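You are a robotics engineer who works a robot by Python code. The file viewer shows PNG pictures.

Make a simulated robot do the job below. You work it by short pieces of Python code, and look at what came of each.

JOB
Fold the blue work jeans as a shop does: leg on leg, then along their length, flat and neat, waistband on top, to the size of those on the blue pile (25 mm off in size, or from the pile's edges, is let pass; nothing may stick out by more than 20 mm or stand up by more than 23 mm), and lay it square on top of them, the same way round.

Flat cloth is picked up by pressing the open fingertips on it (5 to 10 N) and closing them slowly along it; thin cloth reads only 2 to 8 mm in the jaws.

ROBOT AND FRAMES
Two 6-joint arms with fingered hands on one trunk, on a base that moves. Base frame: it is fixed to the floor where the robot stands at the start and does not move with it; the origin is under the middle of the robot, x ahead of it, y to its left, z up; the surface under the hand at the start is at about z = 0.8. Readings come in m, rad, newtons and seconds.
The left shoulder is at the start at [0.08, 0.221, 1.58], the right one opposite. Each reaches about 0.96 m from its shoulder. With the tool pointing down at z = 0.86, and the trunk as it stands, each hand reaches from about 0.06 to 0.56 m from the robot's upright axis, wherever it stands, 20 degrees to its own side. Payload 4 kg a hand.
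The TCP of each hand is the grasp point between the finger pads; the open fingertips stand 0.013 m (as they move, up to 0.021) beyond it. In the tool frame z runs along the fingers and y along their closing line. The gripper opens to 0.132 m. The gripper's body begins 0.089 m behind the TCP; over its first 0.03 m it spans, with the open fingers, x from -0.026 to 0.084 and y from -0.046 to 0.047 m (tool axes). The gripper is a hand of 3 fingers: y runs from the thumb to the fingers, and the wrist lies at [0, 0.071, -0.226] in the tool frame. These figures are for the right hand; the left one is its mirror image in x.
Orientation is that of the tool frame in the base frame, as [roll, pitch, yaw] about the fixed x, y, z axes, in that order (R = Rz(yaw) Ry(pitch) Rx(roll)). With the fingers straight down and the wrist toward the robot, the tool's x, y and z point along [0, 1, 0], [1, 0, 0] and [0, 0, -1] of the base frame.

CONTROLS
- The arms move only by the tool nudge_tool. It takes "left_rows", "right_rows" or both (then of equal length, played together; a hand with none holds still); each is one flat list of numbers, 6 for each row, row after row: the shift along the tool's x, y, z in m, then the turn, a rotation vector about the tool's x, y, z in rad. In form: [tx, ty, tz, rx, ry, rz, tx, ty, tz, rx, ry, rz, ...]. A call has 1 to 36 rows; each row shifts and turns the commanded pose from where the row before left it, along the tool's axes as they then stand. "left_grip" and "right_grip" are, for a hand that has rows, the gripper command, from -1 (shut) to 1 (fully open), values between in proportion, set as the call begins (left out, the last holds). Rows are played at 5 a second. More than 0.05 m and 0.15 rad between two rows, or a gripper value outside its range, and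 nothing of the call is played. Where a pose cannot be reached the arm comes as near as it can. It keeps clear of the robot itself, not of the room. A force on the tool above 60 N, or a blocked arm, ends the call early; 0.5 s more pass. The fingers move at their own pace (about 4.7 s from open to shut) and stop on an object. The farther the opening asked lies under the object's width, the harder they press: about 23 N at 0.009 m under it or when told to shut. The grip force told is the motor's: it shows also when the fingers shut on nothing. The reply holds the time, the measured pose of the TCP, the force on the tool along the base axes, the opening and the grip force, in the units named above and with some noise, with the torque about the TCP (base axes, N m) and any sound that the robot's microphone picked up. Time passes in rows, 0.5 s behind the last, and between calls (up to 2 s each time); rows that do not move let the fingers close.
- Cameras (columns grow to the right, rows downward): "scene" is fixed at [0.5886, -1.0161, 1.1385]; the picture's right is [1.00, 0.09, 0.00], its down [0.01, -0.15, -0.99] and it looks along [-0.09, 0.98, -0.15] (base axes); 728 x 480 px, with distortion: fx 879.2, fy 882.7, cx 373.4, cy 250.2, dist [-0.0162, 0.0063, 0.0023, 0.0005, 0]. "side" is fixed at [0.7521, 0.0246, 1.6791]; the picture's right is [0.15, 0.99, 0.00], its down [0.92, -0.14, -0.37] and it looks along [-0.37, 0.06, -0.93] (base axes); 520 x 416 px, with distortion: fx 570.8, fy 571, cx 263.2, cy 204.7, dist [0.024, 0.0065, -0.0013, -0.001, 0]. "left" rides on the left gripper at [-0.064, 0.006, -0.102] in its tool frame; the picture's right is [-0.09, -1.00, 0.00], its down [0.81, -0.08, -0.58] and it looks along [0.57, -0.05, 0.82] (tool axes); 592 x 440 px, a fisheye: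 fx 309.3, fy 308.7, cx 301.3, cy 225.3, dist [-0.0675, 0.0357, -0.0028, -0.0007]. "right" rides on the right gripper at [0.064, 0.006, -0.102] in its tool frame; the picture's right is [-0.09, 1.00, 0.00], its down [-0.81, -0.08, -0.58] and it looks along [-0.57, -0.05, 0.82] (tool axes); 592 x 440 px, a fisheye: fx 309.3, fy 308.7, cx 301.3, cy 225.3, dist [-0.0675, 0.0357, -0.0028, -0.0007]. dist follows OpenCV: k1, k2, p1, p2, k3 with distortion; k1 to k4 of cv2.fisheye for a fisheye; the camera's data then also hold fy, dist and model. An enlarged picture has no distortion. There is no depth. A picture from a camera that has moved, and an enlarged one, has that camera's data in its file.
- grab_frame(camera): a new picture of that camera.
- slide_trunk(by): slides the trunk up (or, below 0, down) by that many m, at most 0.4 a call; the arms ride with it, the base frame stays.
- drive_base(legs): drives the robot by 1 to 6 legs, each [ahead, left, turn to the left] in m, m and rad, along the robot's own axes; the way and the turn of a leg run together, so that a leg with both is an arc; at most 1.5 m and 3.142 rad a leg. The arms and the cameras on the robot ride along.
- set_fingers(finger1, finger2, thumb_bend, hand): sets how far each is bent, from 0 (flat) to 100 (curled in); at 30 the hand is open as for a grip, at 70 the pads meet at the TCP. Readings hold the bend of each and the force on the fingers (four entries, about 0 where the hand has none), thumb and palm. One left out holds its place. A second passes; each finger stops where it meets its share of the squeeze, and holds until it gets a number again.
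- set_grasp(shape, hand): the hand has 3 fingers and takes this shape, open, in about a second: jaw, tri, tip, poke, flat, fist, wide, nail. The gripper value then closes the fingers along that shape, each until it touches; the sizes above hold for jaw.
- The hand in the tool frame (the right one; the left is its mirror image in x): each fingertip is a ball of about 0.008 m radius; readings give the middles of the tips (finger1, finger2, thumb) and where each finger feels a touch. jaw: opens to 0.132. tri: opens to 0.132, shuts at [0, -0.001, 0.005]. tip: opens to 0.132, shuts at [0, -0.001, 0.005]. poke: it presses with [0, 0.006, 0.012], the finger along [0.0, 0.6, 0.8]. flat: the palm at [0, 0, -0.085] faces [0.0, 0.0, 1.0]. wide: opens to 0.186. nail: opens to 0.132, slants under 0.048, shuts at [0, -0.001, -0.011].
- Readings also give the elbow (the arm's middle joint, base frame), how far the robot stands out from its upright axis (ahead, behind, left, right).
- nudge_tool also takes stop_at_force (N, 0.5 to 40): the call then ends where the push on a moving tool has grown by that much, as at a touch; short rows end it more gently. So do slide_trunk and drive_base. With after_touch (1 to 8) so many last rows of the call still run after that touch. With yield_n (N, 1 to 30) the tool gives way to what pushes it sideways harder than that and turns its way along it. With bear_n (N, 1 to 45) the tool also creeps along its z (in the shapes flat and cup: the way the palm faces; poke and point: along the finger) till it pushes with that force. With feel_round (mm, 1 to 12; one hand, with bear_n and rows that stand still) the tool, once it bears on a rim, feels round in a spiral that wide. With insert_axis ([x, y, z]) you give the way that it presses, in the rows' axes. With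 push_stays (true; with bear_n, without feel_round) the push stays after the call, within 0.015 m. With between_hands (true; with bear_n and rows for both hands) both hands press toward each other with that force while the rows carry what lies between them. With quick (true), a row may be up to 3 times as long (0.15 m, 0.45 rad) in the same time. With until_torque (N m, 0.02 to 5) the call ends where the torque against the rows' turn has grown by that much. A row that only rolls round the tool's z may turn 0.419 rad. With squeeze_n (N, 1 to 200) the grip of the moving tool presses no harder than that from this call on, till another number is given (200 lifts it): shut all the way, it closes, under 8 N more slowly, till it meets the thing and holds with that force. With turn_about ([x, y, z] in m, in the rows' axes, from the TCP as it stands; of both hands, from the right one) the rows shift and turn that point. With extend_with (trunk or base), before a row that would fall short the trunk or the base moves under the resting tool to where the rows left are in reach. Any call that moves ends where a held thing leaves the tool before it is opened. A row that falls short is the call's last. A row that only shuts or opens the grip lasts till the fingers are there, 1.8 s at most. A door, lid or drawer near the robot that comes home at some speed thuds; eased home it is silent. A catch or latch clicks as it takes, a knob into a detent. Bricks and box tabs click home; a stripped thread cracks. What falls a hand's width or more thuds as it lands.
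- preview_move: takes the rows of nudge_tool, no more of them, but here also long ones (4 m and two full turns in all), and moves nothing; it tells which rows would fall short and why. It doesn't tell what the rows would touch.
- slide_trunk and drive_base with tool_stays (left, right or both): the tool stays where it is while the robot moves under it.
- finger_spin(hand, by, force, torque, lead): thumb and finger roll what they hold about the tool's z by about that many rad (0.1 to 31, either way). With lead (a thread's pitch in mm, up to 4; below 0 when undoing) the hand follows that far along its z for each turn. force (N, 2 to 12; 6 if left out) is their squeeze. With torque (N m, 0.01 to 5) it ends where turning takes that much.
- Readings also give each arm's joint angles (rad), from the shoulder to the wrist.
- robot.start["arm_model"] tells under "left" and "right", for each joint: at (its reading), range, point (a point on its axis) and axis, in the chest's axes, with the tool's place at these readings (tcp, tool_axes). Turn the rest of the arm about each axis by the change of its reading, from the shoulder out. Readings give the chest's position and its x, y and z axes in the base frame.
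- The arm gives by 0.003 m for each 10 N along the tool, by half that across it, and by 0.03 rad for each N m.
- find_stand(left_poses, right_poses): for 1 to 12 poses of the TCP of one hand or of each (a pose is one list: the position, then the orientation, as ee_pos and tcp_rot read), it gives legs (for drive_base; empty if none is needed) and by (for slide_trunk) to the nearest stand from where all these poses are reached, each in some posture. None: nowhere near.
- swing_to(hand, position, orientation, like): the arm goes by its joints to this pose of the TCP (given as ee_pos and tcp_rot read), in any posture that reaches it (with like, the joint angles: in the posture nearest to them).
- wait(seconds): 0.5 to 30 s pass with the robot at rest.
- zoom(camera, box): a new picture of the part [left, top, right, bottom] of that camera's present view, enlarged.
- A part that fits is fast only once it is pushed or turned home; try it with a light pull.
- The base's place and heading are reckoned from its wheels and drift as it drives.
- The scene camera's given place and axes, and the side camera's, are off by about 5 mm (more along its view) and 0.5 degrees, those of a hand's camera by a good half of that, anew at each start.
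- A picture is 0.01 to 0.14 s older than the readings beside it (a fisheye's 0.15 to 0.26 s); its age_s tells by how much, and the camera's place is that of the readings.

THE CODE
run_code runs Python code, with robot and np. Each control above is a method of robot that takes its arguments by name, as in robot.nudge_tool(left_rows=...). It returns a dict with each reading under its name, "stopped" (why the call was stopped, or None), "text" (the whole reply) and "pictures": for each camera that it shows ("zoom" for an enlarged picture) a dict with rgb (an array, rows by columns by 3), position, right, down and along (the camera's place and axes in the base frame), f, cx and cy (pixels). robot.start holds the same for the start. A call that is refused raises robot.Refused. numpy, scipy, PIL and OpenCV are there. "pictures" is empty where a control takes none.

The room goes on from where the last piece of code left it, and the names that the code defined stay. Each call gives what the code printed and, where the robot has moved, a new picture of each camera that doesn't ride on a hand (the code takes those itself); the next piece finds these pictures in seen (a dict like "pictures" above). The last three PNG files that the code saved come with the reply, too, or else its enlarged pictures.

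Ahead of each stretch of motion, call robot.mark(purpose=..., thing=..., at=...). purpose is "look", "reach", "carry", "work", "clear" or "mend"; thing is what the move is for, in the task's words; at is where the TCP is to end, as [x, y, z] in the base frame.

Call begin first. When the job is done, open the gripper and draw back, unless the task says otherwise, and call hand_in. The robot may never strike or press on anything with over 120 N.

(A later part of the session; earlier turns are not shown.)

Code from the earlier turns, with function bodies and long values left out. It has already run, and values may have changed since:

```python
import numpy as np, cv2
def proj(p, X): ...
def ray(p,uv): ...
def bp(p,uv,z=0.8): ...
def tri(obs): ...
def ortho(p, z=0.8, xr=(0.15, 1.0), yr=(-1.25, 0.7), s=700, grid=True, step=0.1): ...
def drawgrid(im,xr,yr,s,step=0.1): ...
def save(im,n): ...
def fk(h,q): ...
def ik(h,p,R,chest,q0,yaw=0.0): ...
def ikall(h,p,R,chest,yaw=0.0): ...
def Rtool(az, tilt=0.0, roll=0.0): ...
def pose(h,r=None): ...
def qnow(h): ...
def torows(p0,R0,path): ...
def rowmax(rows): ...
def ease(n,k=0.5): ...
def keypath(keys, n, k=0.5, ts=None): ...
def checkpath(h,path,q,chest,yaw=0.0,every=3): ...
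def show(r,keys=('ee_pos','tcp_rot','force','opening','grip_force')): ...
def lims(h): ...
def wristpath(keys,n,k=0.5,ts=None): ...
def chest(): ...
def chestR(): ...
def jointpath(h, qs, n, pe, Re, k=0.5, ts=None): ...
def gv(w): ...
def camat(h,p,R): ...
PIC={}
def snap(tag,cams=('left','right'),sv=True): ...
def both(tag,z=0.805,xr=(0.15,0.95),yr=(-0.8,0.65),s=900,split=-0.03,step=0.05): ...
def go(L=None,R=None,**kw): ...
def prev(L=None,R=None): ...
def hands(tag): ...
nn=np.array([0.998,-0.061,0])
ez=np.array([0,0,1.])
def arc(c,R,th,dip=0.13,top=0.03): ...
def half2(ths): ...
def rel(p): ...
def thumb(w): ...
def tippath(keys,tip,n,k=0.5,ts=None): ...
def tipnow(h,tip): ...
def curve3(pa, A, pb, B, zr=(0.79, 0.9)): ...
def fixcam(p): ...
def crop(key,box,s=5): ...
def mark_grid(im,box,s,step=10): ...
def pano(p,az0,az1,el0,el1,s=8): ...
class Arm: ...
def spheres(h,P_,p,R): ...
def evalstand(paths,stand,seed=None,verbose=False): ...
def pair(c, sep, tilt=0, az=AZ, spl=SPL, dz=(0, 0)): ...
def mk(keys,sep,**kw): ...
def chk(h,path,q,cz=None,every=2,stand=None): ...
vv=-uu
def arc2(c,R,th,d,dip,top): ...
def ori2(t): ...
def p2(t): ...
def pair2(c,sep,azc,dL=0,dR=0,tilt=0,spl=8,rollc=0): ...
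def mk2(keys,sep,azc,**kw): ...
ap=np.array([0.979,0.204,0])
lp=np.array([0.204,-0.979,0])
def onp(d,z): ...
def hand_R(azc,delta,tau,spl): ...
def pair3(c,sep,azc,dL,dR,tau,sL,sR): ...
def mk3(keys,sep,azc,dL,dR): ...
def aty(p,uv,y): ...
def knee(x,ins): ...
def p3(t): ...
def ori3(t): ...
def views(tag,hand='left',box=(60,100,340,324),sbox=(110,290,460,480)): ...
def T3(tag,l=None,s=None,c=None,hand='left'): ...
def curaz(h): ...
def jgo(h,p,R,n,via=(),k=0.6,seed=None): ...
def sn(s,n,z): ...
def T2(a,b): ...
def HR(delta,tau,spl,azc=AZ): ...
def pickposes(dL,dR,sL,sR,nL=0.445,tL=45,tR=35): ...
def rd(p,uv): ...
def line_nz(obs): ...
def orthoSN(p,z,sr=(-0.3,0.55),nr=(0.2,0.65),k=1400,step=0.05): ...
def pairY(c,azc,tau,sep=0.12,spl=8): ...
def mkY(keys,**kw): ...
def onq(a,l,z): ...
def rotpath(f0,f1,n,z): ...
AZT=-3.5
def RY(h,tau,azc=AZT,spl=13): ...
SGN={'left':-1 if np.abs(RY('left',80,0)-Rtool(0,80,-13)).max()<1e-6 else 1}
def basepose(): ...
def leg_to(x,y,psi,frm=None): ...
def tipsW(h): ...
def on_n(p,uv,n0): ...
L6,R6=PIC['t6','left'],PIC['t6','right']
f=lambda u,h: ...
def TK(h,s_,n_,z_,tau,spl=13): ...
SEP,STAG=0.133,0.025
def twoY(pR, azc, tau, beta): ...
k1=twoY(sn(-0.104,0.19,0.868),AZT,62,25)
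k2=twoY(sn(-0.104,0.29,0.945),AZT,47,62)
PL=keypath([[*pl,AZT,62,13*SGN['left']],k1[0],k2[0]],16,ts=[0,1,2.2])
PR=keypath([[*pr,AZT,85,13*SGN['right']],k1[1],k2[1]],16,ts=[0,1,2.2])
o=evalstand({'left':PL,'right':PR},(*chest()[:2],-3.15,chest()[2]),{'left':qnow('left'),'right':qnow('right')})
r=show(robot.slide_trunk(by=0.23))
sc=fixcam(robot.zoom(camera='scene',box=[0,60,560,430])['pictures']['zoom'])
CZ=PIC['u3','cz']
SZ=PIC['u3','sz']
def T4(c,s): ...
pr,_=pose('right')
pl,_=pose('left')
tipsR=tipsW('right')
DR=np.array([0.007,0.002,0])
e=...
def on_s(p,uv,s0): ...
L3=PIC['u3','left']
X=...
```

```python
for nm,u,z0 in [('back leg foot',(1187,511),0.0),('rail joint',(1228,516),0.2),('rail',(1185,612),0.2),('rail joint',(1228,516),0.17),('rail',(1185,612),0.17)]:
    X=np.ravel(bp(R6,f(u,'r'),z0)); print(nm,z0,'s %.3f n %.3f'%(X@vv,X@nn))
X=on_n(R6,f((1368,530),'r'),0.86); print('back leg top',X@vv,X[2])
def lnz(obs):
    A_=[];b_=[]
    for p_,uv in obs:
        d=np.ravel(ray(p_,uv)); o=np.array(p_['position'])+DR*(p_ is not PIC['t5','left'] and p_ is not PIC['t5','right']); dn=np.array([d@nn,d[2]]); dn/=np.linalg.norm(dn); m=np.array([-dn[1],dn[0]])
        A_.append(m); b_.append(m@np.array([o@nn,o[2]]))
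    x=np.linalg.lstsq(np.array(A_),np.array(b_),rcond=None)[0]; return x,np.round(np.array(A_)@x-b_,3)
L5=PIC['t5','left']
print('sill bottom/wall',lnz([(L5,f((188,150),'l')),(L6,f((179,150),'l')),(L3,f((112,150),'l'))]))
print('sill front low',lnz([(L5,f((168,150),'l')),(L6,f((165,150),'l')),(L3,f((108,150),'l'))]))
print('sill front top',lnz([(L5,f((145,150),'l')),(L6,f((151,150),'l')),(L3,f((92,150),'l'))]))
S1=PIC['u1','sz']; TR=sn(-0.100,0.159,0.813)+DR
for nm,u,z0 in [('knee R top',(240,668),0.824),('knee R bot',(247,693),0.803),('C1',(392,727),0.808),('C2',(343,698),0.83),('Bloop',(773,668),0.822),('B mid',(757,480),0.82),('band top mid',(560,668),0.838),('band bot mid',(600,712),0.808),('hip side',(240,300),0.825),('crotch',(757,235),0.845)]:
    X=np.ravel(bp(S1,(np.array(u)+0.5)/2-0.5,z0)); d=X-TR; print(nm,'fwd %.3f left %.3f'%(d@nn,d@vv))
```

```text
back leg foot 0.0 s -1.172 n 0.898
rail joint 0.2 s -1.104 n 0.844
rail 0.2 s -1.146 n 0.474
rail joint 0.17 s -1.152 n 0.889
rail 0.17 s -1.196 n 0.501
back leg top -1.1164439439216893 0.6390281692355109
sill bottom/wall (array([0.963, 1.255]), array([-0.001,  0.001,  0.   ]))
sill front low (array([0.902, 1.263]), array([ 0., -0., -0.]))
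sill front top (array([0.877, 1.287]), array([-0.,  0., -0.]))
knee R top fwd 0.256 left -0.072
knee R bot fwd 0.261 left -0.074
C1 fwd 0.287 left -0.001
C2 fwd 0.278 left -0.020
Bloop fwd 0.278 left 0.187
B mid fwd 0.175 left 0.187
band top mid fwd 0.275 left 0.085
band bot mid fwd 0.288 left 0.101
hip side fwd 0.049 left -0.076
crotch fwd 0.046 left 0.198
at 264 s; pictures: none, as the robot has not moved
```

```python
Xs=np.array([0.5886,-1.0161,1.1385]); crops=[]
for k,v in PIC.items():
    if k[1] in('left','right'):
        d=Xs-np.array(v['position']); a=np.degrees(np.arccos(d@np.array(v['along'])/np.linalg.norm(d))); u=np.ravel(proj(v,Xs))
        if a<58 and 5<u[0]<587 and 5<u[1]<400:
            im=v['rgb'].copy(); cv2.circle(im,(int(u[0]),int(u[1])),14,(255,0,0),1); crops.append(im); print(k,u)
if crops: save(np.hstack(crops[-3:]),'a.png')
AZP=11.8
def lay(keys,n,ts=None,k=0.5):
    ks=[twoY(onq(a,l,z),az,tau,beta) for a,l,z,az,tau,beta in keys]
    return {'left':keypath([k_[0] for k_ in ks],n,k,ts),'right':keypath([k_[1] for k_ in ks],n,k,ts)}
LL=0.9885
keys=[(0.504,1.01,1.173,-3,47,62),(0.622,LL,1.16,AZP,47,62),(0.60,LL,1.10,AZP,47,62),(0.48,LL,0.99,AZP,49,55),(0.39,LL,0.91,AZP,56,30),(0.352,LL,0.885,AZP,60,10),(0.26,LL,0.885,AZP,60,10)]
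PP=lay(keys,16)
for st in [(0.051,-0.80,-3.2,1.585),(0.051,-0.80,3,1.585),(0.0,-0.80,0,1.585)]:
    print(st); evalstand(PP,st,{'left':qnow('left'),'right':qnow('right')},True)
```

```text
('p1', 'right') [478.422 374.39 ]
('t6', 'right') [445.421 367.966]
('t7', 'right') [446.377 374.134]
('t8', 'right') [446.224 374.177]
('t9', 'right') [446.427 374.286]
('u0', 'right') [430.971 394.513]
('u1', 'right') [431.999 398.363]
(0.051, -0.8, -3.2, 1.585)
0 [-0.168  0.375  1.737  0.151 -1.961  0.178] [-0.249  0.439  1.569  0.16  -1.87   0.072] clr 0.013 col 0.135 err 0.000
1 [-0.15   0.429  1.64   0.134 -1.909  0.246] [-0.244  0.545  1.388  0.169 -1.81  -0.021] clr 0.012 col 0.138 err 0.000
2 [-0.141  0.458  1.572  0.123 -1.864  0.29 ] [-0.242  0.64   1.213  0.175 -1.743 -0.105] clr 0.010 col 0.140 err 0.000
3 [-0.146  0.422  1.553  0.12  -1.808  0.289] [-0.24   0.683  1.117  0.177 -1.697 -0.146] clr 0.011 col 0.138 err 0.000
4 [-0.161  0.347  1.54   0.115 -1.72   0.293] [-0.24   0.634  1.098  0.176 -1.63  -0.159] clr 0.014 col 0.133 err 0.000
5 [-0.185  0.263  1.566  0.109 -1.655  0.309] [-0.239  0.555  1.114  0.176 -1.566 -0.171] clr 0.016 col 0.128 err 0.000
6 [-0.223  0.16   1.612  0.097 -1.587  0.338] [-0.238  0.445  1.194  0.177 -1.531 -0.179] clr 0.018 col 0.122 err 0.000
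7 [-0.272  0.056  1.648  0.081 -1.502  0.377] [-0.236  0.32   1.289  0.178 -1.489 -0.188] clr 0.018 col 0.117 err 0.000
8 [-0.327 -0.033  1.649  0.059 -1.393  0.424] [-0.234  0.206  1.35   0.18  -1.422 -0.203] clr 0.017 col 0.112 err 0.000
9 [-0.397 -0.113  1.624  0.019 -1.251  0.491] [-0.231  0.103  1.374  0.186 -1.309 -0.227] clr 0.017 col 0.108 err 0.000
10 [-0.483 -0.177  1.577 -0.041 -1.103  0.589] [-0.227  0.007  1.376  0.198 -1.165 -0.26 ] clr 0.017 col 0.100 err 0.000
11 [-0.587 -0.216  1.492 -0.135 -0.947  0.735] [-0.223 -0.078  1.356  0.22  -1.002 -0.305] clr 0.015 col 0.100 err 0.000
12 [-0.692 -0.253  1.473 -0.211 -0.894  0.883] [-0.218 -0.16   1.377  0.24  -0.906 -0.339] clr 0.014 col 0.097 err 0.000
13 [-0.798 -0.294  1.505 -0.252 -0.909  1.008] [-0.212 -0.24   1.447  0.244 -0.899 -0.348] clr 0.013 col 0.082 err 0.000
14 [-0.908 -0.324  1.528 -0.29  -0.93   1.135] [-0.206 -0.309  1.502  0.249 -0.886 -0.36 ] clr 0.013 col 0.072 err 0.000
15 [-1.01  -0.344  1.543 -0.32  -0.953  1.249] [-0.2   -0.366  1.543  0.254 -0.872 -0.373] clr 0.013 col 0.067 err 0.000
(0.051, -0.8, 3, 1.585)
0 [-0.281  0.436  1.641  0.148 -1.925  0.177] [-0.134  0.375  1.668  0.162 -1.907  0.072] clr 0.013 col 0.135 err 0.000
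1 [-0.264  0.492  1.538  0.132 -1.869  0.246] [-0.13   0.477  1.501  0.171 -1.855 -0.019] clr 0.012 col 0.138 err 0.000
2 [-0.255  0.523  1.466  0.121 -1.822  0.29 ] [-0.127  0.566  1.342  0.177 -1.797 -0.101] clr 0.010 col 0.140 err 0.000
3 [-0.26   0.488  1.447  0.118 -1.768  0.29 ] [-0.126  0.604  1.256  0.179 -1.756 -0.142] clr 0.011 col 0.138 err 0.000
4 [-0.274  0.416  1.436  0.114 -1.684  0.294] [-0.126  0.553  1.236  0.178 -1.687 -0.155] clr 0.014 col 0.134 err 0.000
5 [-0.298  0.331  1.468  0.108 -1.625  0.31 ] [-0.125  0.474  1.245  0.177 -1.617 -0.168] clr 0.016 col 0.130 err 0.000
6 [-0.334  0.228  1.522  0.097 -1.565  0.338] [-0.123  0.368  1.312  0.177 -1.572 -0.178] clr 0.018 col 0.124 err 0.000
7 [-0.38   0.124  1.566  0.082 -1.488  0.376] [-0.12   0.246  1.393  0.178 -1.52  -0.19 ] clr 0.018 col 0.119 err 0.000
8 [-0.432  0.035  1.573  0.061 -1.385  0.42 ] [-0.117  0.135  1.443  0.18  -1.444 -0.207] clr 0.017 col 0.114 err 0.000
9 [-0.497 -0.046  1.556  0.021 -1.249  0.482] [-0.113  0.034  1.457  0.186 -1.324 -0.234] clr 0.017 col 0.111 err 0.000
10 [-0.576 -0.112  1.516 -0.036 -1.106  0.572] [-0.108 -0.061  1.45   0.2   -1.173 -0.271] clr 0.017 col 0.109 err 0.000
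11 [-0.669 -0.154  1.436 -0.124 -0.95   0.704] [-0.101 -0.144  1.422  0.224 -1.004 -0.32 ] clr 0.015 col 0.099 err 0.000
12 [-0.763 -0.194  1.423 -0.194 -0.896  0.837] [-0.093 -0.223  1.434  0.246 -0.903 -0.36 ] clr 0.014 col 0.080 err 0.000
13 [-0.858 -0.239  1.461 -0.232 -0.909  0.949] [-0.085 -0.301  1.496  0.252 -0.891 -0.374] clr 0.013 col 0.064 err 0.000
14 [-0.955 -0.273  1.489 -0.267 -0.925  1.062] [-0.076 -0.369  1.545  0.26  -0.874 -0.391] clr 0.013 col 0.055 err 0.000
15 [-1.046 -0.297  1.508 -0.297 -0.944  1.165] [-0.065 -0.425  1.581  0.268 -0.857 -0.41 ] clr 0.013 col 0.050 err 0.000
(0.0, -0.8, 0, 1.585)
0 [-0.206  0.531  1.483  0.148 -1.866  0.146] [-0.173  0.537  1.408  0.16  -1.811  0.043] clr 0.012 col 0.141 err 0.000
1 [-0.191  0.593  1.367  0.133 -1.802  0.217] [-0.17   0.654  1.2    0.168 -1.735 -0.052] clr 0.012 col 0.145 err 0.000
2 [-0.183  0.628  1.284  0.122 -1.749  0.262] [-0.168  0.766  0.986  0.175 -1.647 -0.139] clr 0.010 col 0.147 err 0.000
3 [-0.188  0.596  1.266  0.12  -1.697  0.262] [-0.168  0.824  0.859  0.178 -1.584 -0.183] clr 0.011 col 0.145 err 0.000
4 [-0.2    0.525  1.261  0.117 -1.621  0.265] [-0.167  0.778  0.84   0.178 -1.52  -0.196] clr 0.014 col 0.141 err 0.000
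5 [-0.221  0.439  1.305  0.112 -1.573  0.28 ] [-0.166  0.695  0.871  0.179 -1.468 -0.206] clr 0.016 col 0.137 err 0.000
6 [-0.253  0.332  1.376  0.102 -1.525  0.306] [-0.163  0.573  0.985  0.179 -1.454 -0.211] clr 0.018 col 0.131 err 0.000
7 [-0.293  0.225  1.435  0.089 -1.461  0.339] [-0.16   0.438  1.111  0.181 -1.433 -0.219] clr 0.018 col 0.125 err 0.000
8 [-0.338  0.133  1.455  0.07  -1.368  0.376] [-0.156  0.318  1.193  0.184 -1.382 -0.232] clr 0.017 col 0.119 err 0.000
9 [-0.393  0.047  1.451  0.035 -1.24   0.428] [-0.152  0.212  1.233  0.191 -1.282 -0.257] clr 0.017 col 0.115 err 0.000
10 [-0.46  -0.023  1.423 -0.015 -1.1    0.502] [-0.146  0.113  1.25   0.205 -1.15  -0.291] clr 0.017 col 0.112 err 0.000
11 [-0.538 -0.072  1.355 -0.092 -0.942  0.611] [-0.139  0.025  1.243  0.23  -0.999 -0.339] clr 0.015 col 0.110 err 0.000
12 [-0.617 -0.12   1.353 -0.154 -0.885  0.723] [-0.131 -0.06   1.278  0.251 -0.914 -0.375] clr 0.014 col 0.108 err 0.000
13 [-0.696 -0.171  1.402 -0.188 -0.895  0.818] [-0.123 -0.143  1.361  0.253 -0.916 -0.384] clr 0.013 col 0.099 err 0.000
14 [-0.778 -0.213  1.44  -0.221 -0.906  0.916] [-0.114 -0.215  1.427  0.258 -0.912 -0.396] clr 0.013 col 0.082 err 0.000
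15 [-0.855 -0.245  1.466 -0.25  -0.919  1.007] [-0.105 -0.274  1.475  0.263 -0.904 -0.41 ] clr 0.013 col 0.070 err 0.000
at 264 s; pictures: a.png
```

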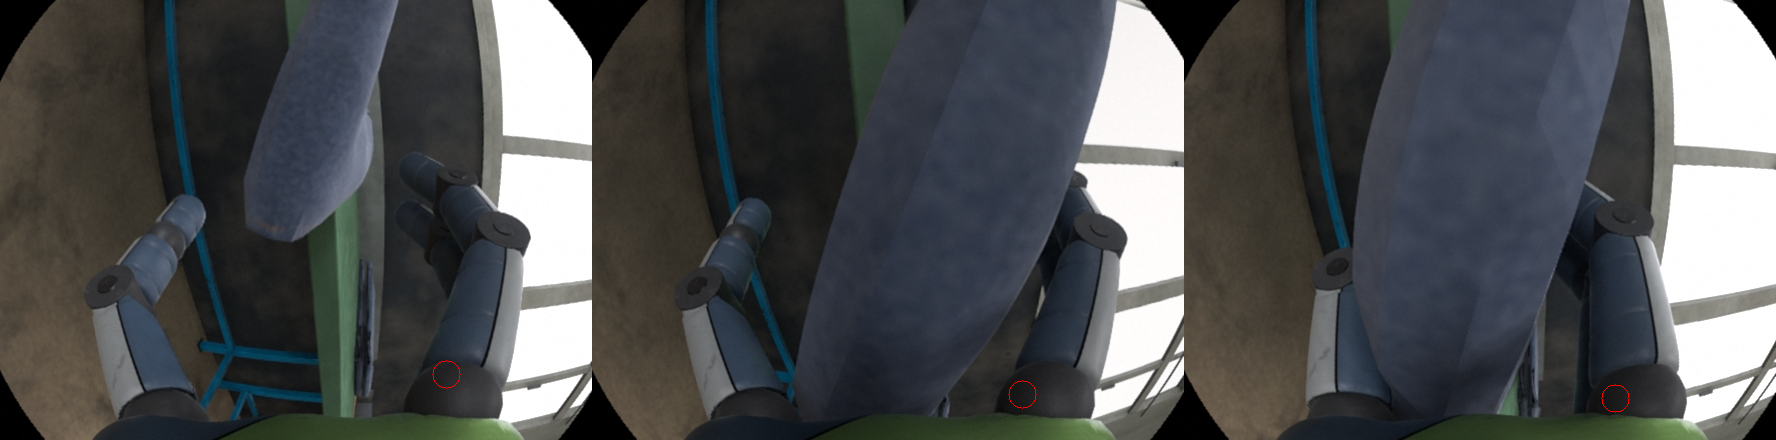

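```python
lg=leg_to(0.0,-0.79,0.0); print(lg)
robot.mark(purpose='carry',thing='blue work jeans',at=[0.66,-0.84,1.173])
r=show(robot.drive_base(legs=[lg]))
```

```text
[0.3923128211102546, -0.7461902641335254, 0.055]
t 269.3 stopped: None
  left {'ee_pos': [0.6761, -0.7076, 1.1975], 'tcp_rot': [2.307, 0.149, 1.403], 'force': [2.1, 0.0, -1.6], 'opening': 0.0019, 'grip_force': 20.6}
  right {'ee_pos': [0.688, -0.8398, 1.1735], 'tcp_rot': [2.314, -0.154, 1.739], 'force': [2.0, 1.8, -1.1], 'opening': 0.0083, 'grip_force': 21.9}
  chest [0.0311, -0.7912, 1.5852] base [0.0236, -0.791, 0.004]
at 270 s; pictures: scene, side
```

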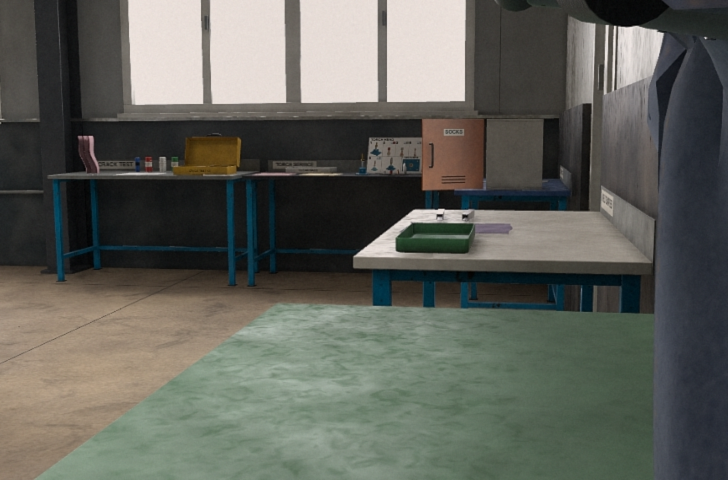

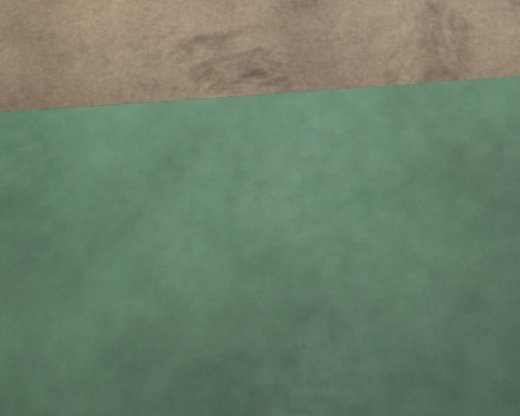

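```python
snap('v0',sv=False)
PILE=[(0.271,0.797),(0.642,0.797),(0.642,0.98),(0.56,1.04),(0.271,1.068),(0.271,0.797)]
def overlay(p,poly=PILE,z=0.84,k=2,off=np.zeros(3)):
    im=cv2.resize(p['rgb'],None,fx=k,fy=k,interpolation=cv2.INTER_CUBIC)
    for (a0,l0),(a1,l1) in zip(poly[:-1],poly[1:]):
        for t in np.linspace(0,1,25):
            X=onq(a0+(a1-a0)*t,l0+(l1-l0)*t,z)+off; d=X-np.array(p['position'])
            if d@np.array(p['along'])/np.linalg.norm(d)<0.3: continue
            u=np.ravel((proj(p,X)+0.5)*k-0.5); cv2.circle(im,(int(u[0]),int(u[1])),2,(255,0,0),-1)
    return im
save(overlay(PIC['v0','left']),'a.png'); save(overlay(PIC['v0','right']),'b.png')
pr=pose('right')[0]; print(pr@ap,pr@lp)
```

```text
0.5022327999999999 0.9625161999999999
at 270 s; pictures: a.png, b.png
```

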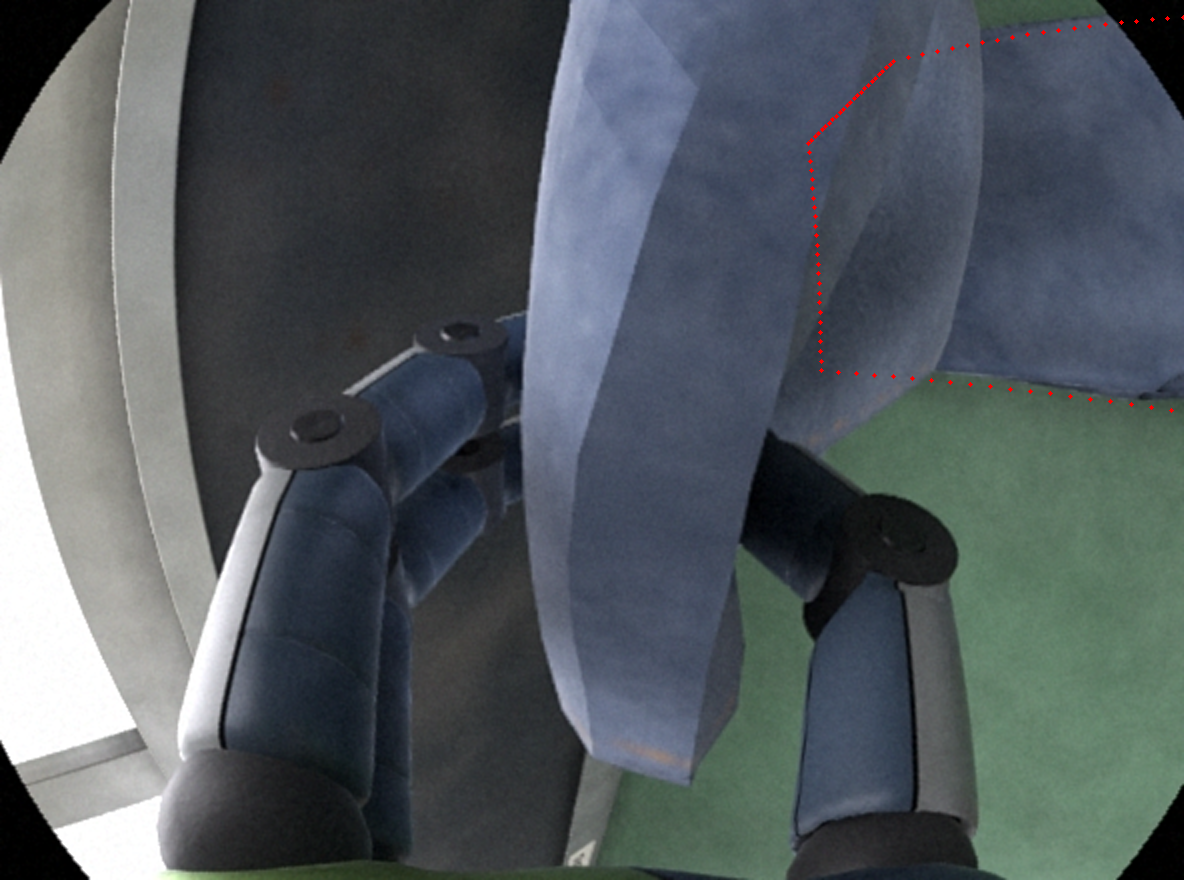

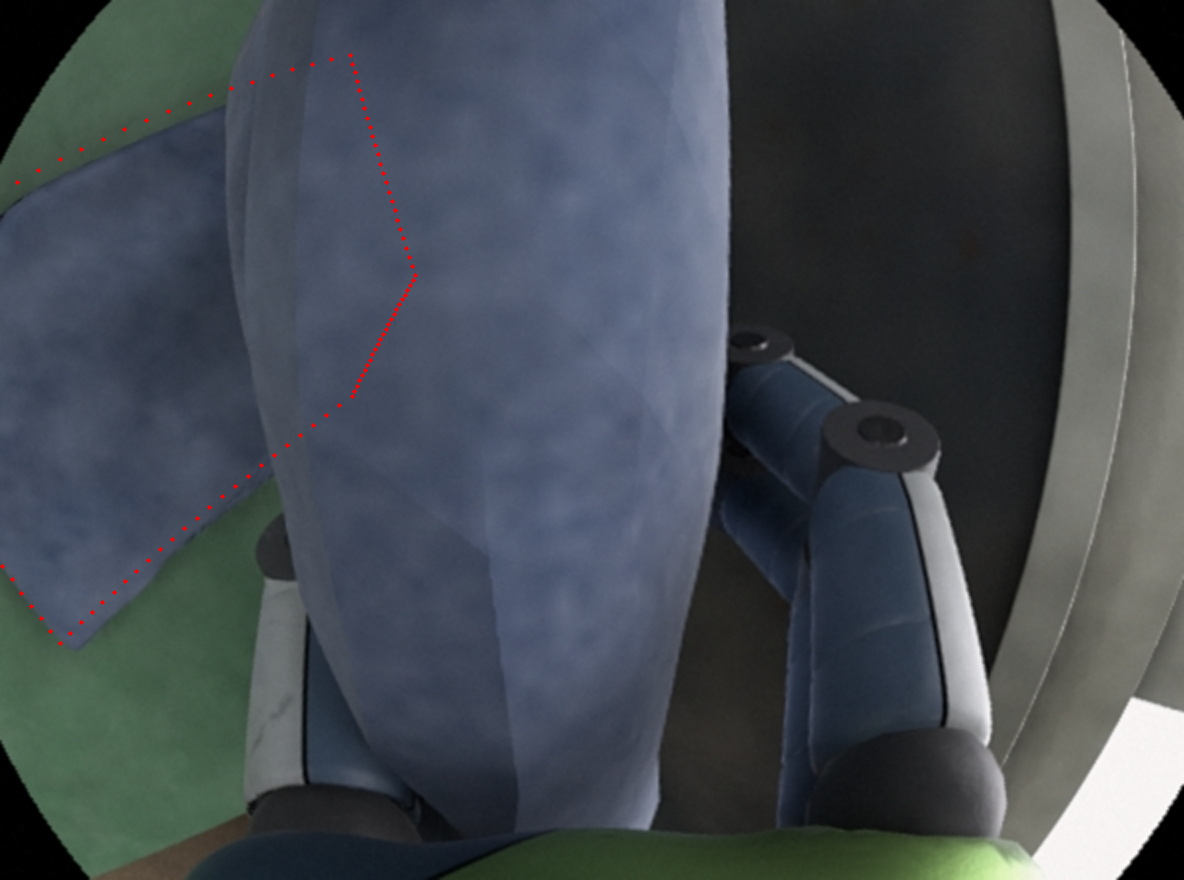

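```python
Lv,Rv=PIC['v0','left'],PIC['v0','right']
g=lambda u:(np.array(u,float)+0.5)/2-0.5
def al(p,u,z): X=np.ravel(bp(p,g(u),z)); return '(%.3f %.3f)'%(X@ap,X@lp)
print('left edge L',[al(Lv,u,0.834) for u in [(945,370),(1040,384),(1140,398),(1180,394)]])
print('right edge L',[al(Lv,u,0.838) for u in [(985,34),(1050,21),(1105,17)]])
print('left edge R',[al(Rv,u,0.834) for u in [(225,104),(120,147),(20,199),(2,215)]])
print('right edge R',[al(Rv,u,0.838) for u in [(272,474),(190,538),(130,603),(80,649)]])
print('near edge R',[al(Rv,u,0.838) for u in [(3,568),(35,608),(62,643)]])
def lnz2(obs):
    A_=[];b_=[]
    for p_,uv,off in obs:
        d=np.ravel(ray(p_,uv)); o=np.array(p_['position'])+off; dn=np.array([d@nn,d[2]]); dn/=np.linalg.norm(dn); m=np.array([-dn[1],dn[0]])
        A_.append(m); b_.append(m@np.array([o@nn,o[2]]))
    x=np.linalg.lstsq(np.array(A_),np.array(b_),rcond=None)[0]; return x,np.round(np.array(A_)@x-b_,3)
Z0=np.zeros(3)
print('sill low',lnz2([(L5,f((168,150),'l'),Z0),(L6,f((165,150),'l'),DR),(Lv,g((175,200)),Z0),(Rv,g((1070,200)),Z0)]))
print('sill top',lnz2([(L5,f((145,150),'l'),Z0),(L6,f((151,150),'l'),DR),(Lv,g((112,200)),Z0),(Rv,g((1136,200)),Z0)]))
print('wall foot',[np.ravel(bp(Lv,g(u),0.8015))@nn for u in [(622,772),(597,860)]])
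print('table edge',[np.ravel(bp(Rv,g(u),0.8015))@nn for u in [(95,877),(240,820)]])
zz=robot.zoom(camera='right',box=[0,30,160,340])['pictures']['zoom']; PIC['v0','rz']=zz
save(np.clip(255*(overlay(zz,k=1.5)/255.)**0.7,0,255).astype(np.uint8),'a.png')
```

```text
left edge L ['(0.540 0.805)', '(0.465 0.802)', '(0.388 0.801)', '(0.357 0.808)']
right edge L ['(0.484 1.055)', '(0.433 1.062)', '(0.390 1.063)']
left edge R ['(0.544 0.805)', '(0.466 0.806)', '(0.392 0.806)', '(0.378 0.810)']
right edge R ['(0.480 1.059)', '(0.403 1.064)', '(0.336 1.076)', '(0.280 1.081)']
near edge R ['(0.270 1.002)', '(0.272 1.037)', '(0.271 1.069)']
sill low (array([0.889, 1.257]), array([-0.   , -0.   , -0.004,  0.005]))
sill top (array([0.866, 1.281]), array([-0.   , -0.   , -0.005,  0.006]))
wall foot [np.float64(0.9485286915293545), np.float64(0.945791347480566)]
table edge [np.float64(0.42211853880989825), np.float64(0.5975030154951909)]
at 270 s; pictures: a.png
```

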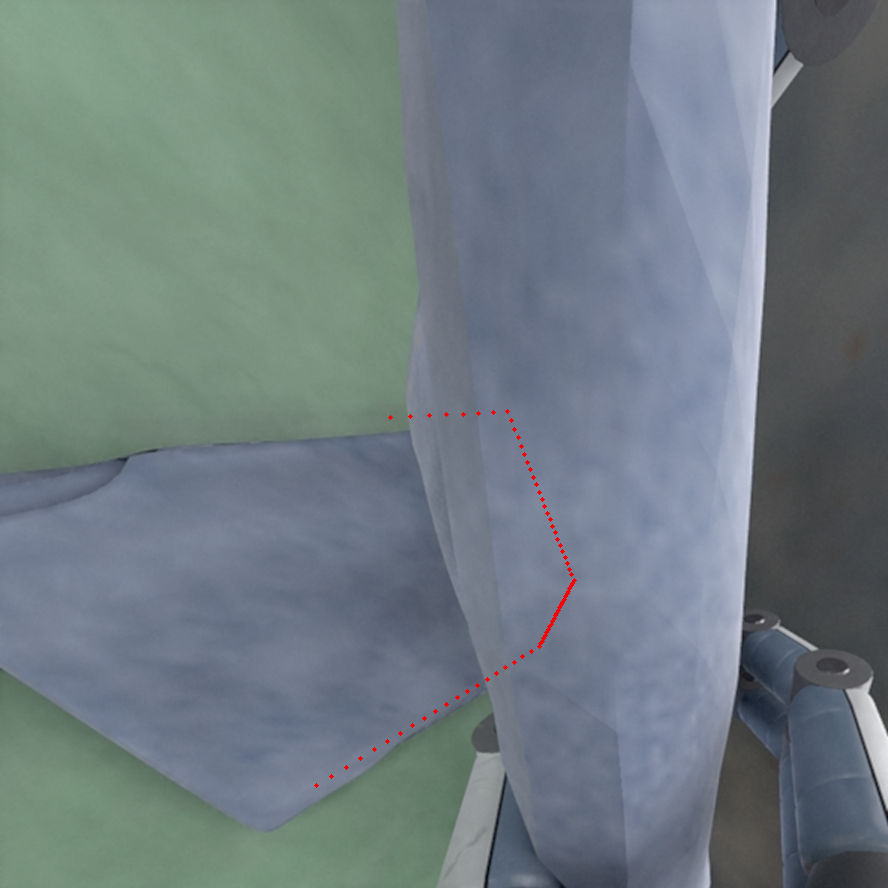

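```python
LL=0.991
def layfrom(keys,n,ts=None,k=0.5,az0=None,tau0=None):
    ks=[twoY(onq(a,l,z),az,tau,beta) for a,l,z,az,tau,beta in keys]
    L_=[[*pose('left')[0],az0,tau0,13*SGN['left']]]+[k_[0] for k_ in ks]; R_=[[*pose('right')[0],az0,tau0,13*SGN['right']]]+[k_[1] for k_ in ks]
    return keypath(L_,n,k,ts),keypath(R_,n,k,ts)
def stand_now(): return (*chest()[:2],np.degrees(basepose()[2]),chest()[2])
PL,PR=layfrom([(0.585,0.982,1.166,7.5,47,62),(0.628,LL,1.152,AZP,47,62),(0.632,LL,1.128,AZP,47,62)],20,ts=[0,1,1.8,2.4],k=0.7,az0=-0.1,tau0=47)
o=evalstand({'left':PL,'right':PR},stand_now(),{'left':qnow('left'),'right':qnow('right')}); print(o and o[:2])
if prev(PL,PR):
    robot.mark(purpose='carry',thing='blue work jeans',at=[float(v) for v in onq(0.352,LL,0.885)])
    r=show(go(PL,PR))
    snap('v1',sv=False)
    PILE=[(0.271,0.805),(0.644,0.805),(0.644,0.99),(0.56,1.045),(0.271,1.081),(0.271,0.805)]
    save(overlay(PIC['v1','left'],PILE),'a.png'); save(overlay(PIC['v1','right'],PILE),'b.png')
```

```text
(np.float64(0.010108415582074093), np.float64(0.013266237549861573))
L (20, np.float64(0.0097), np.float64(0.021))
R (20, np.float64(0.012), np.float64(0.021))
every row is in reach
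t 274.6 stopped: None
  left {'ee_pos': [0.7818, -0.7126, 1.1503], 'tcp_rot': [2.312, 0.152, 1.604], 'force': [1.6, -0.5, -1.5], 'opening': 0.0019, 'grip_force': 20.2}
  right {'ee_pos': [0.821, -0.8402, 1.1275], 'tcp_rot': [2.308, -0.155, 1.944], 'force': [2.0, 1.9, -1.3], 'opening': 0.0083, 'grip_force': 22.1}
  chest [0.0321, -0.7904, 1.5852] base [0.0236, -0.791, 0.004]
at 275 s; pictures: scene, side, a.png, b.png
```

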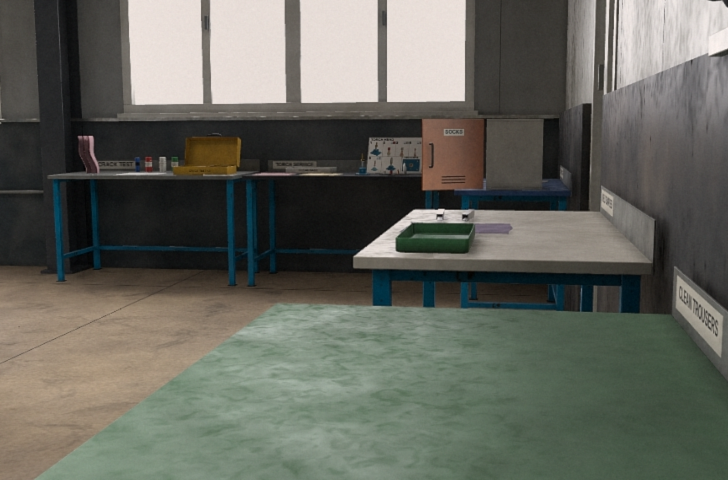

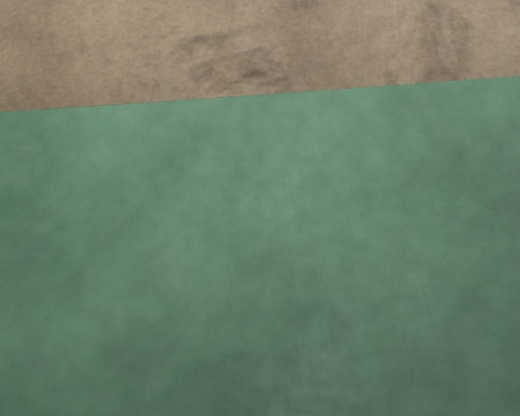

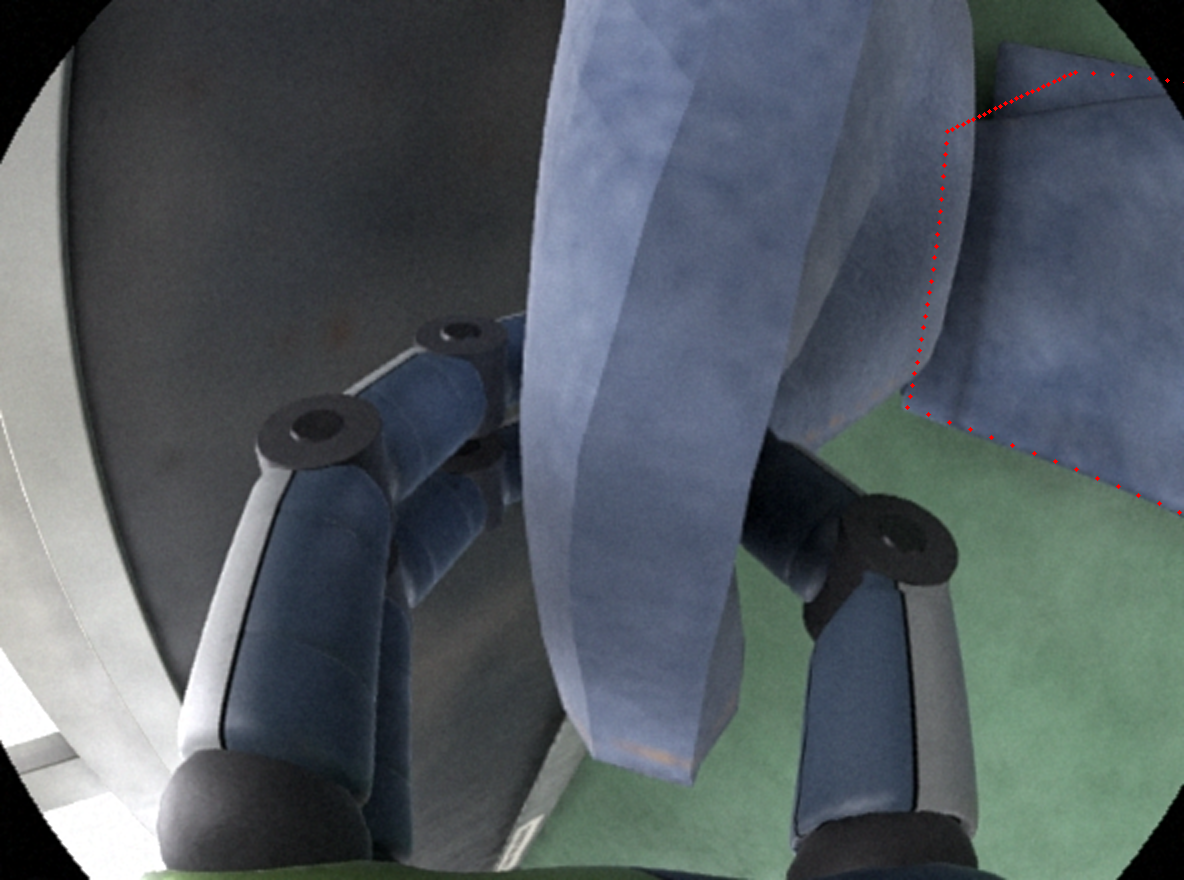

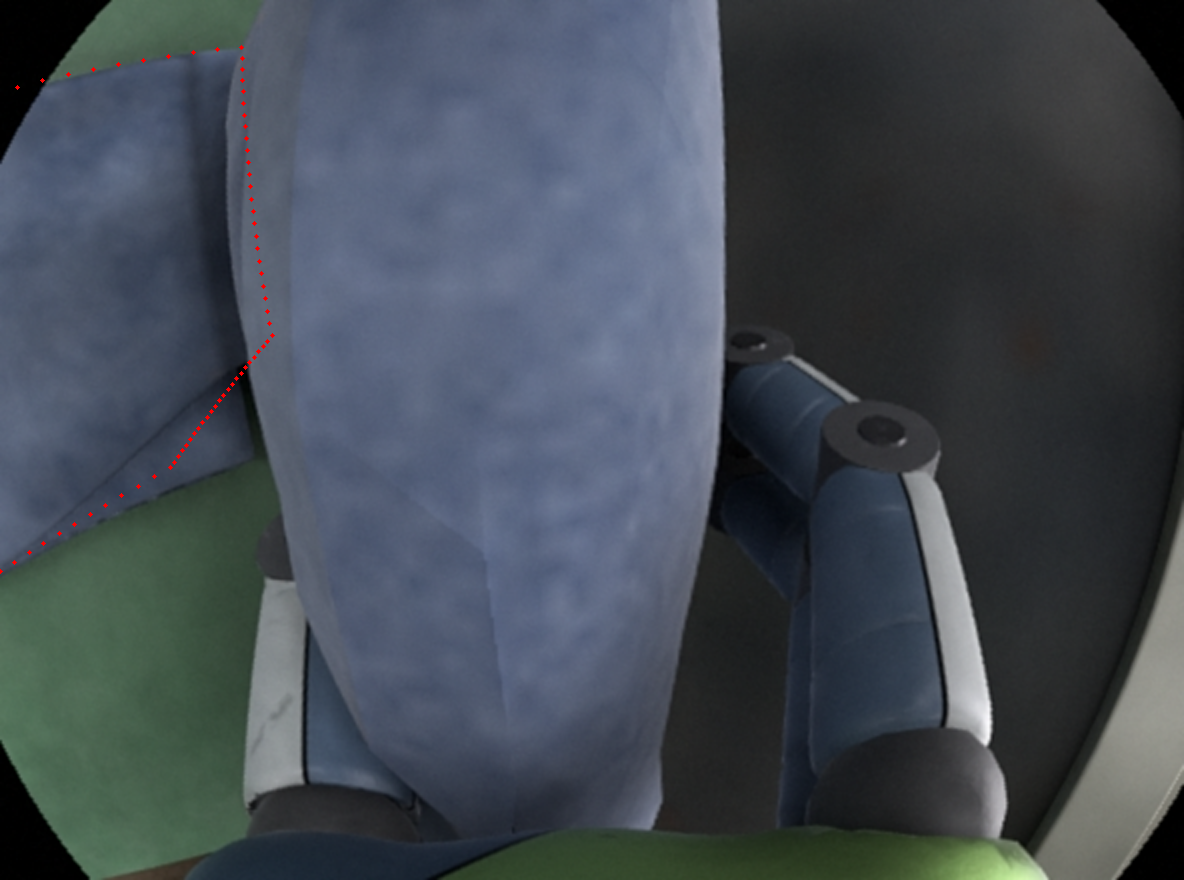

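```python
L1_=PIC['v1','left']
print('knee',[al(L1_,u,0.866) for u in [(930,360),(965,230),(974,120),(970,10)]])
print('pile knee corner',al(L1_,(1003,44),0.838),al(PIC['v1','right'],(252,458),0.838),'far left',al(L1_,(905,406),0.836))
X,e=tri([(L1_,g((1003,44))),(PIC['v1','right'],g((252,458)))]); print(X@ap,X@lp,X[2],e)
```

```text
knee ['(0.629 0.844)', '(0.620 0.925)', '(0.621 0.994)', '(0.625 1.069)']
pile knee corner (0.609 1.058) (0.613 1.059) far left (0.647 0.805)
0.6114615238155123 1.0596799344069998 0.8343772255541131 [0.0021999329926080283, 0.0021999329926078648]
at 275 s; pictures: none, as the robot has not moved
```

```python
PL,PR=layfrom([(0.621,LL,1.104,AZP,47,62),(0.572,LL,1.068,AZP,47,60),(0.482,LL,0.99,AZP,50,55),(0.405,LL,0.928,AZP,58,35)],32,ts=[0,0.04,0.105,0.225,0.325],k=0.45,az0=AZP,tau0=47)
o=evalstand({'left':PL,'right':PR},stand_now(),{'left':qnow('left'),'right':qnow('right')}); print(o and o[:2])
if prev(PL,PR):
    r=show(go(PL,PR))
    snap('v2',sv=False)
    PILE=[(0.271,0.805),(0.647,0.805),(0.647,0.985),(0.611,0.995),(0.611,1.059),(0.43,1.062),(0.271,1.081),(0.271,0.805)]
    save(overlay(PIC['v2','left'],PILE),'a.png'); save(overlay(PIC['v2','right'],PILE),'b.png')
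```

```text
(np.float64(0.31516373167002754), np.float64(0.01313940125511738))
L (32, np.float64(0.013), np.float64(0.014))
R (32, np.float64(0.0128), np.float64(0.014))
every row is in reach
t 282.7 stopped: None
  left {'ee_pos': [0.5519, -0.7633, 0.942], 'tcp_rot': [2.111, 0.124, 1.588], 'force': [2.6, -0.1, 0.1], 'opening': 0.0022, 'grip_force': 20.1}
  right {'ee_pos': [0.5971, -0.8886, 0.9301], 'tcp_rot': [2.118, -0.116, 1.973], 'force': [4.0, 2.4, 1.3], 'opening': 0.0083, 'grip_force': 22.1}
  chest [0.0283, -0.7906, 1.5853] base [0.0236, -0.791, 0.004]
at 283 s; pictures: scene, side, a.png, b.png
```

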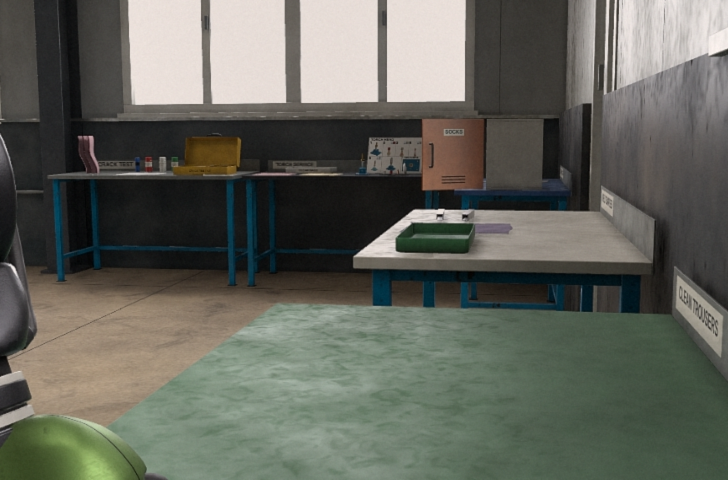

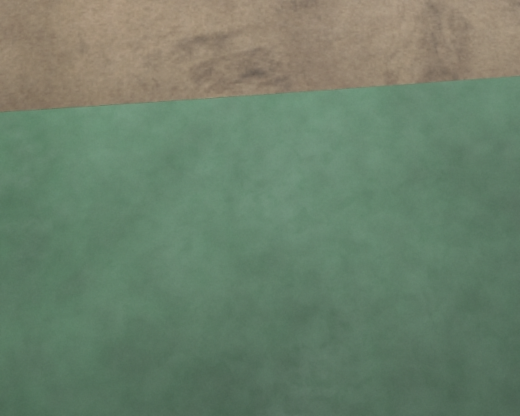

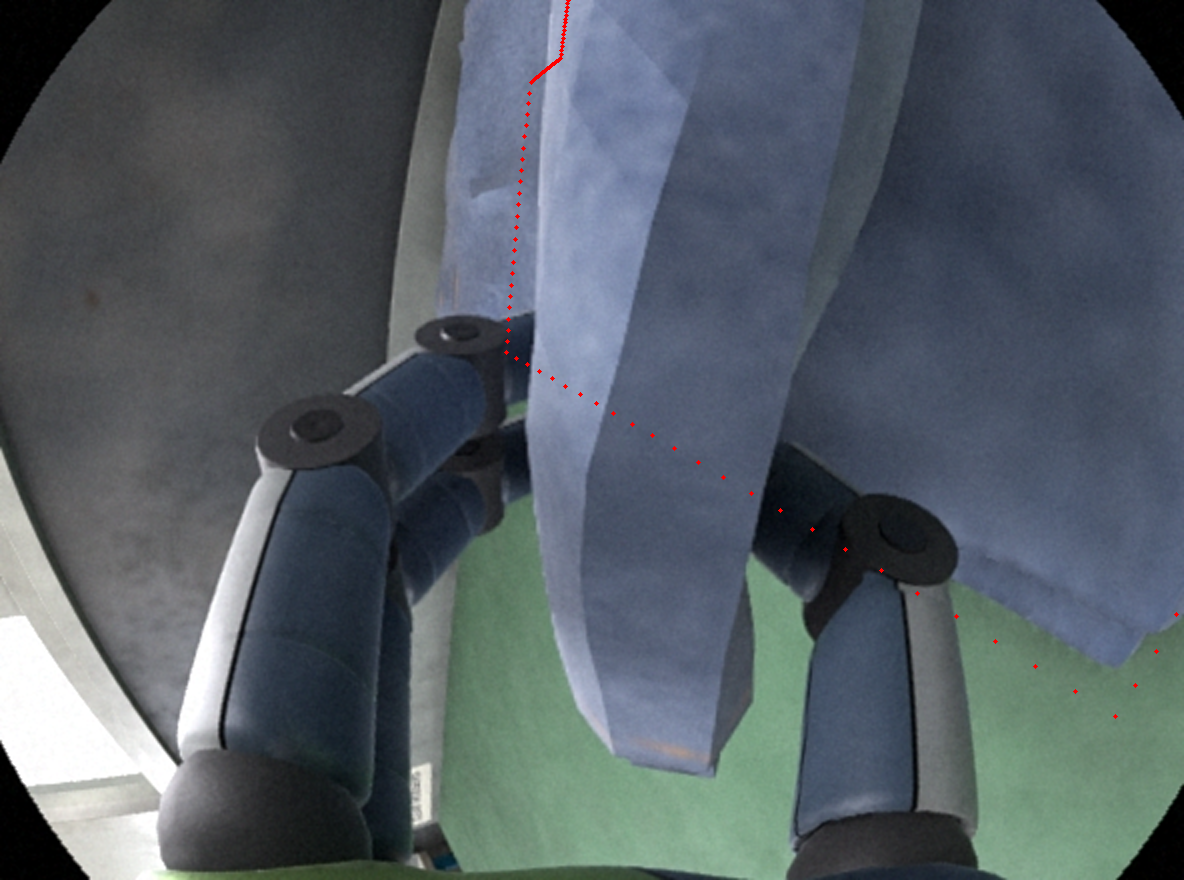

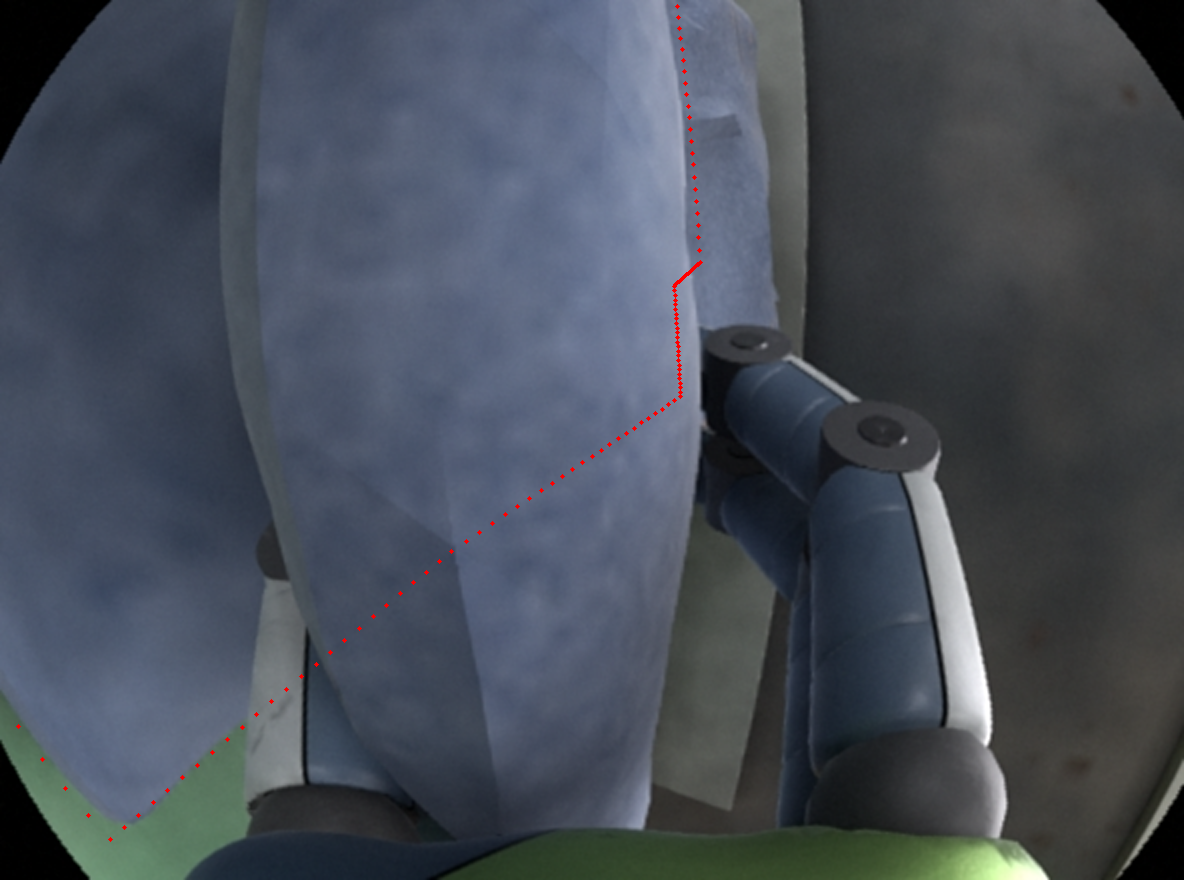

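```python
L2_,R2_=PIC['v2','left'],PIC['v2','right']
print('near-left',al(L2_,(1117,666),0.835),al(L2_,(1145,634),0.838),al(L2_,(1183,615),0.838),al(L2_,(957,582),0.835))
print('near-right',al(R2_,(130,824),0.838),al(R2_,(2,690),0.838),al(R2_,(245,722),0.838))
def TT(tag,a,b):
    X,e=tri([(PIC[tag,'left'],g(a)),(PIC[tag,'right'],g(b))]); return 'a %.3f l %.3f z %.3f e %.3f'%(X@ap,X@lp,X[2],max(e))
print('ridge end',TT('v2',(472,195),(738,117)),TT('v2',(470,180),(740,130)))
print('C2',TT('v2',(459,45),(779,298)))
zl=robot.zoom(camera='left',box=[190,0,300,190])['pictures']['zoom']; zr=robot.zoom(camera='right',box=[320,0,430,190])['pictures']['zoom']
PIC['v2','lz'],PIC['v2','rz']=zl,zr
save(cv2.resize(np.hstack([zl['rgb'],zr['rgb']]),None,fx=1.4,fy=1.4,interpolation=cv2.INTER_CUBIC),'a.png')
```

```text
near-left (0.279 0.816) (0.277 0.830) (0.269 0.840) (0.340 0.813)
near-right (0.280 1.082) (0.272 1.025) (0.333 1.074)
ridge end a 0.595 l 0.906 z 0.890 e 0.001 a 0.589 l 0.914 z 0.894 e 0.001
C2 a 0.658 l 1.007 z 0.886 e 0.001
at 283 s; pictures: a.png
```

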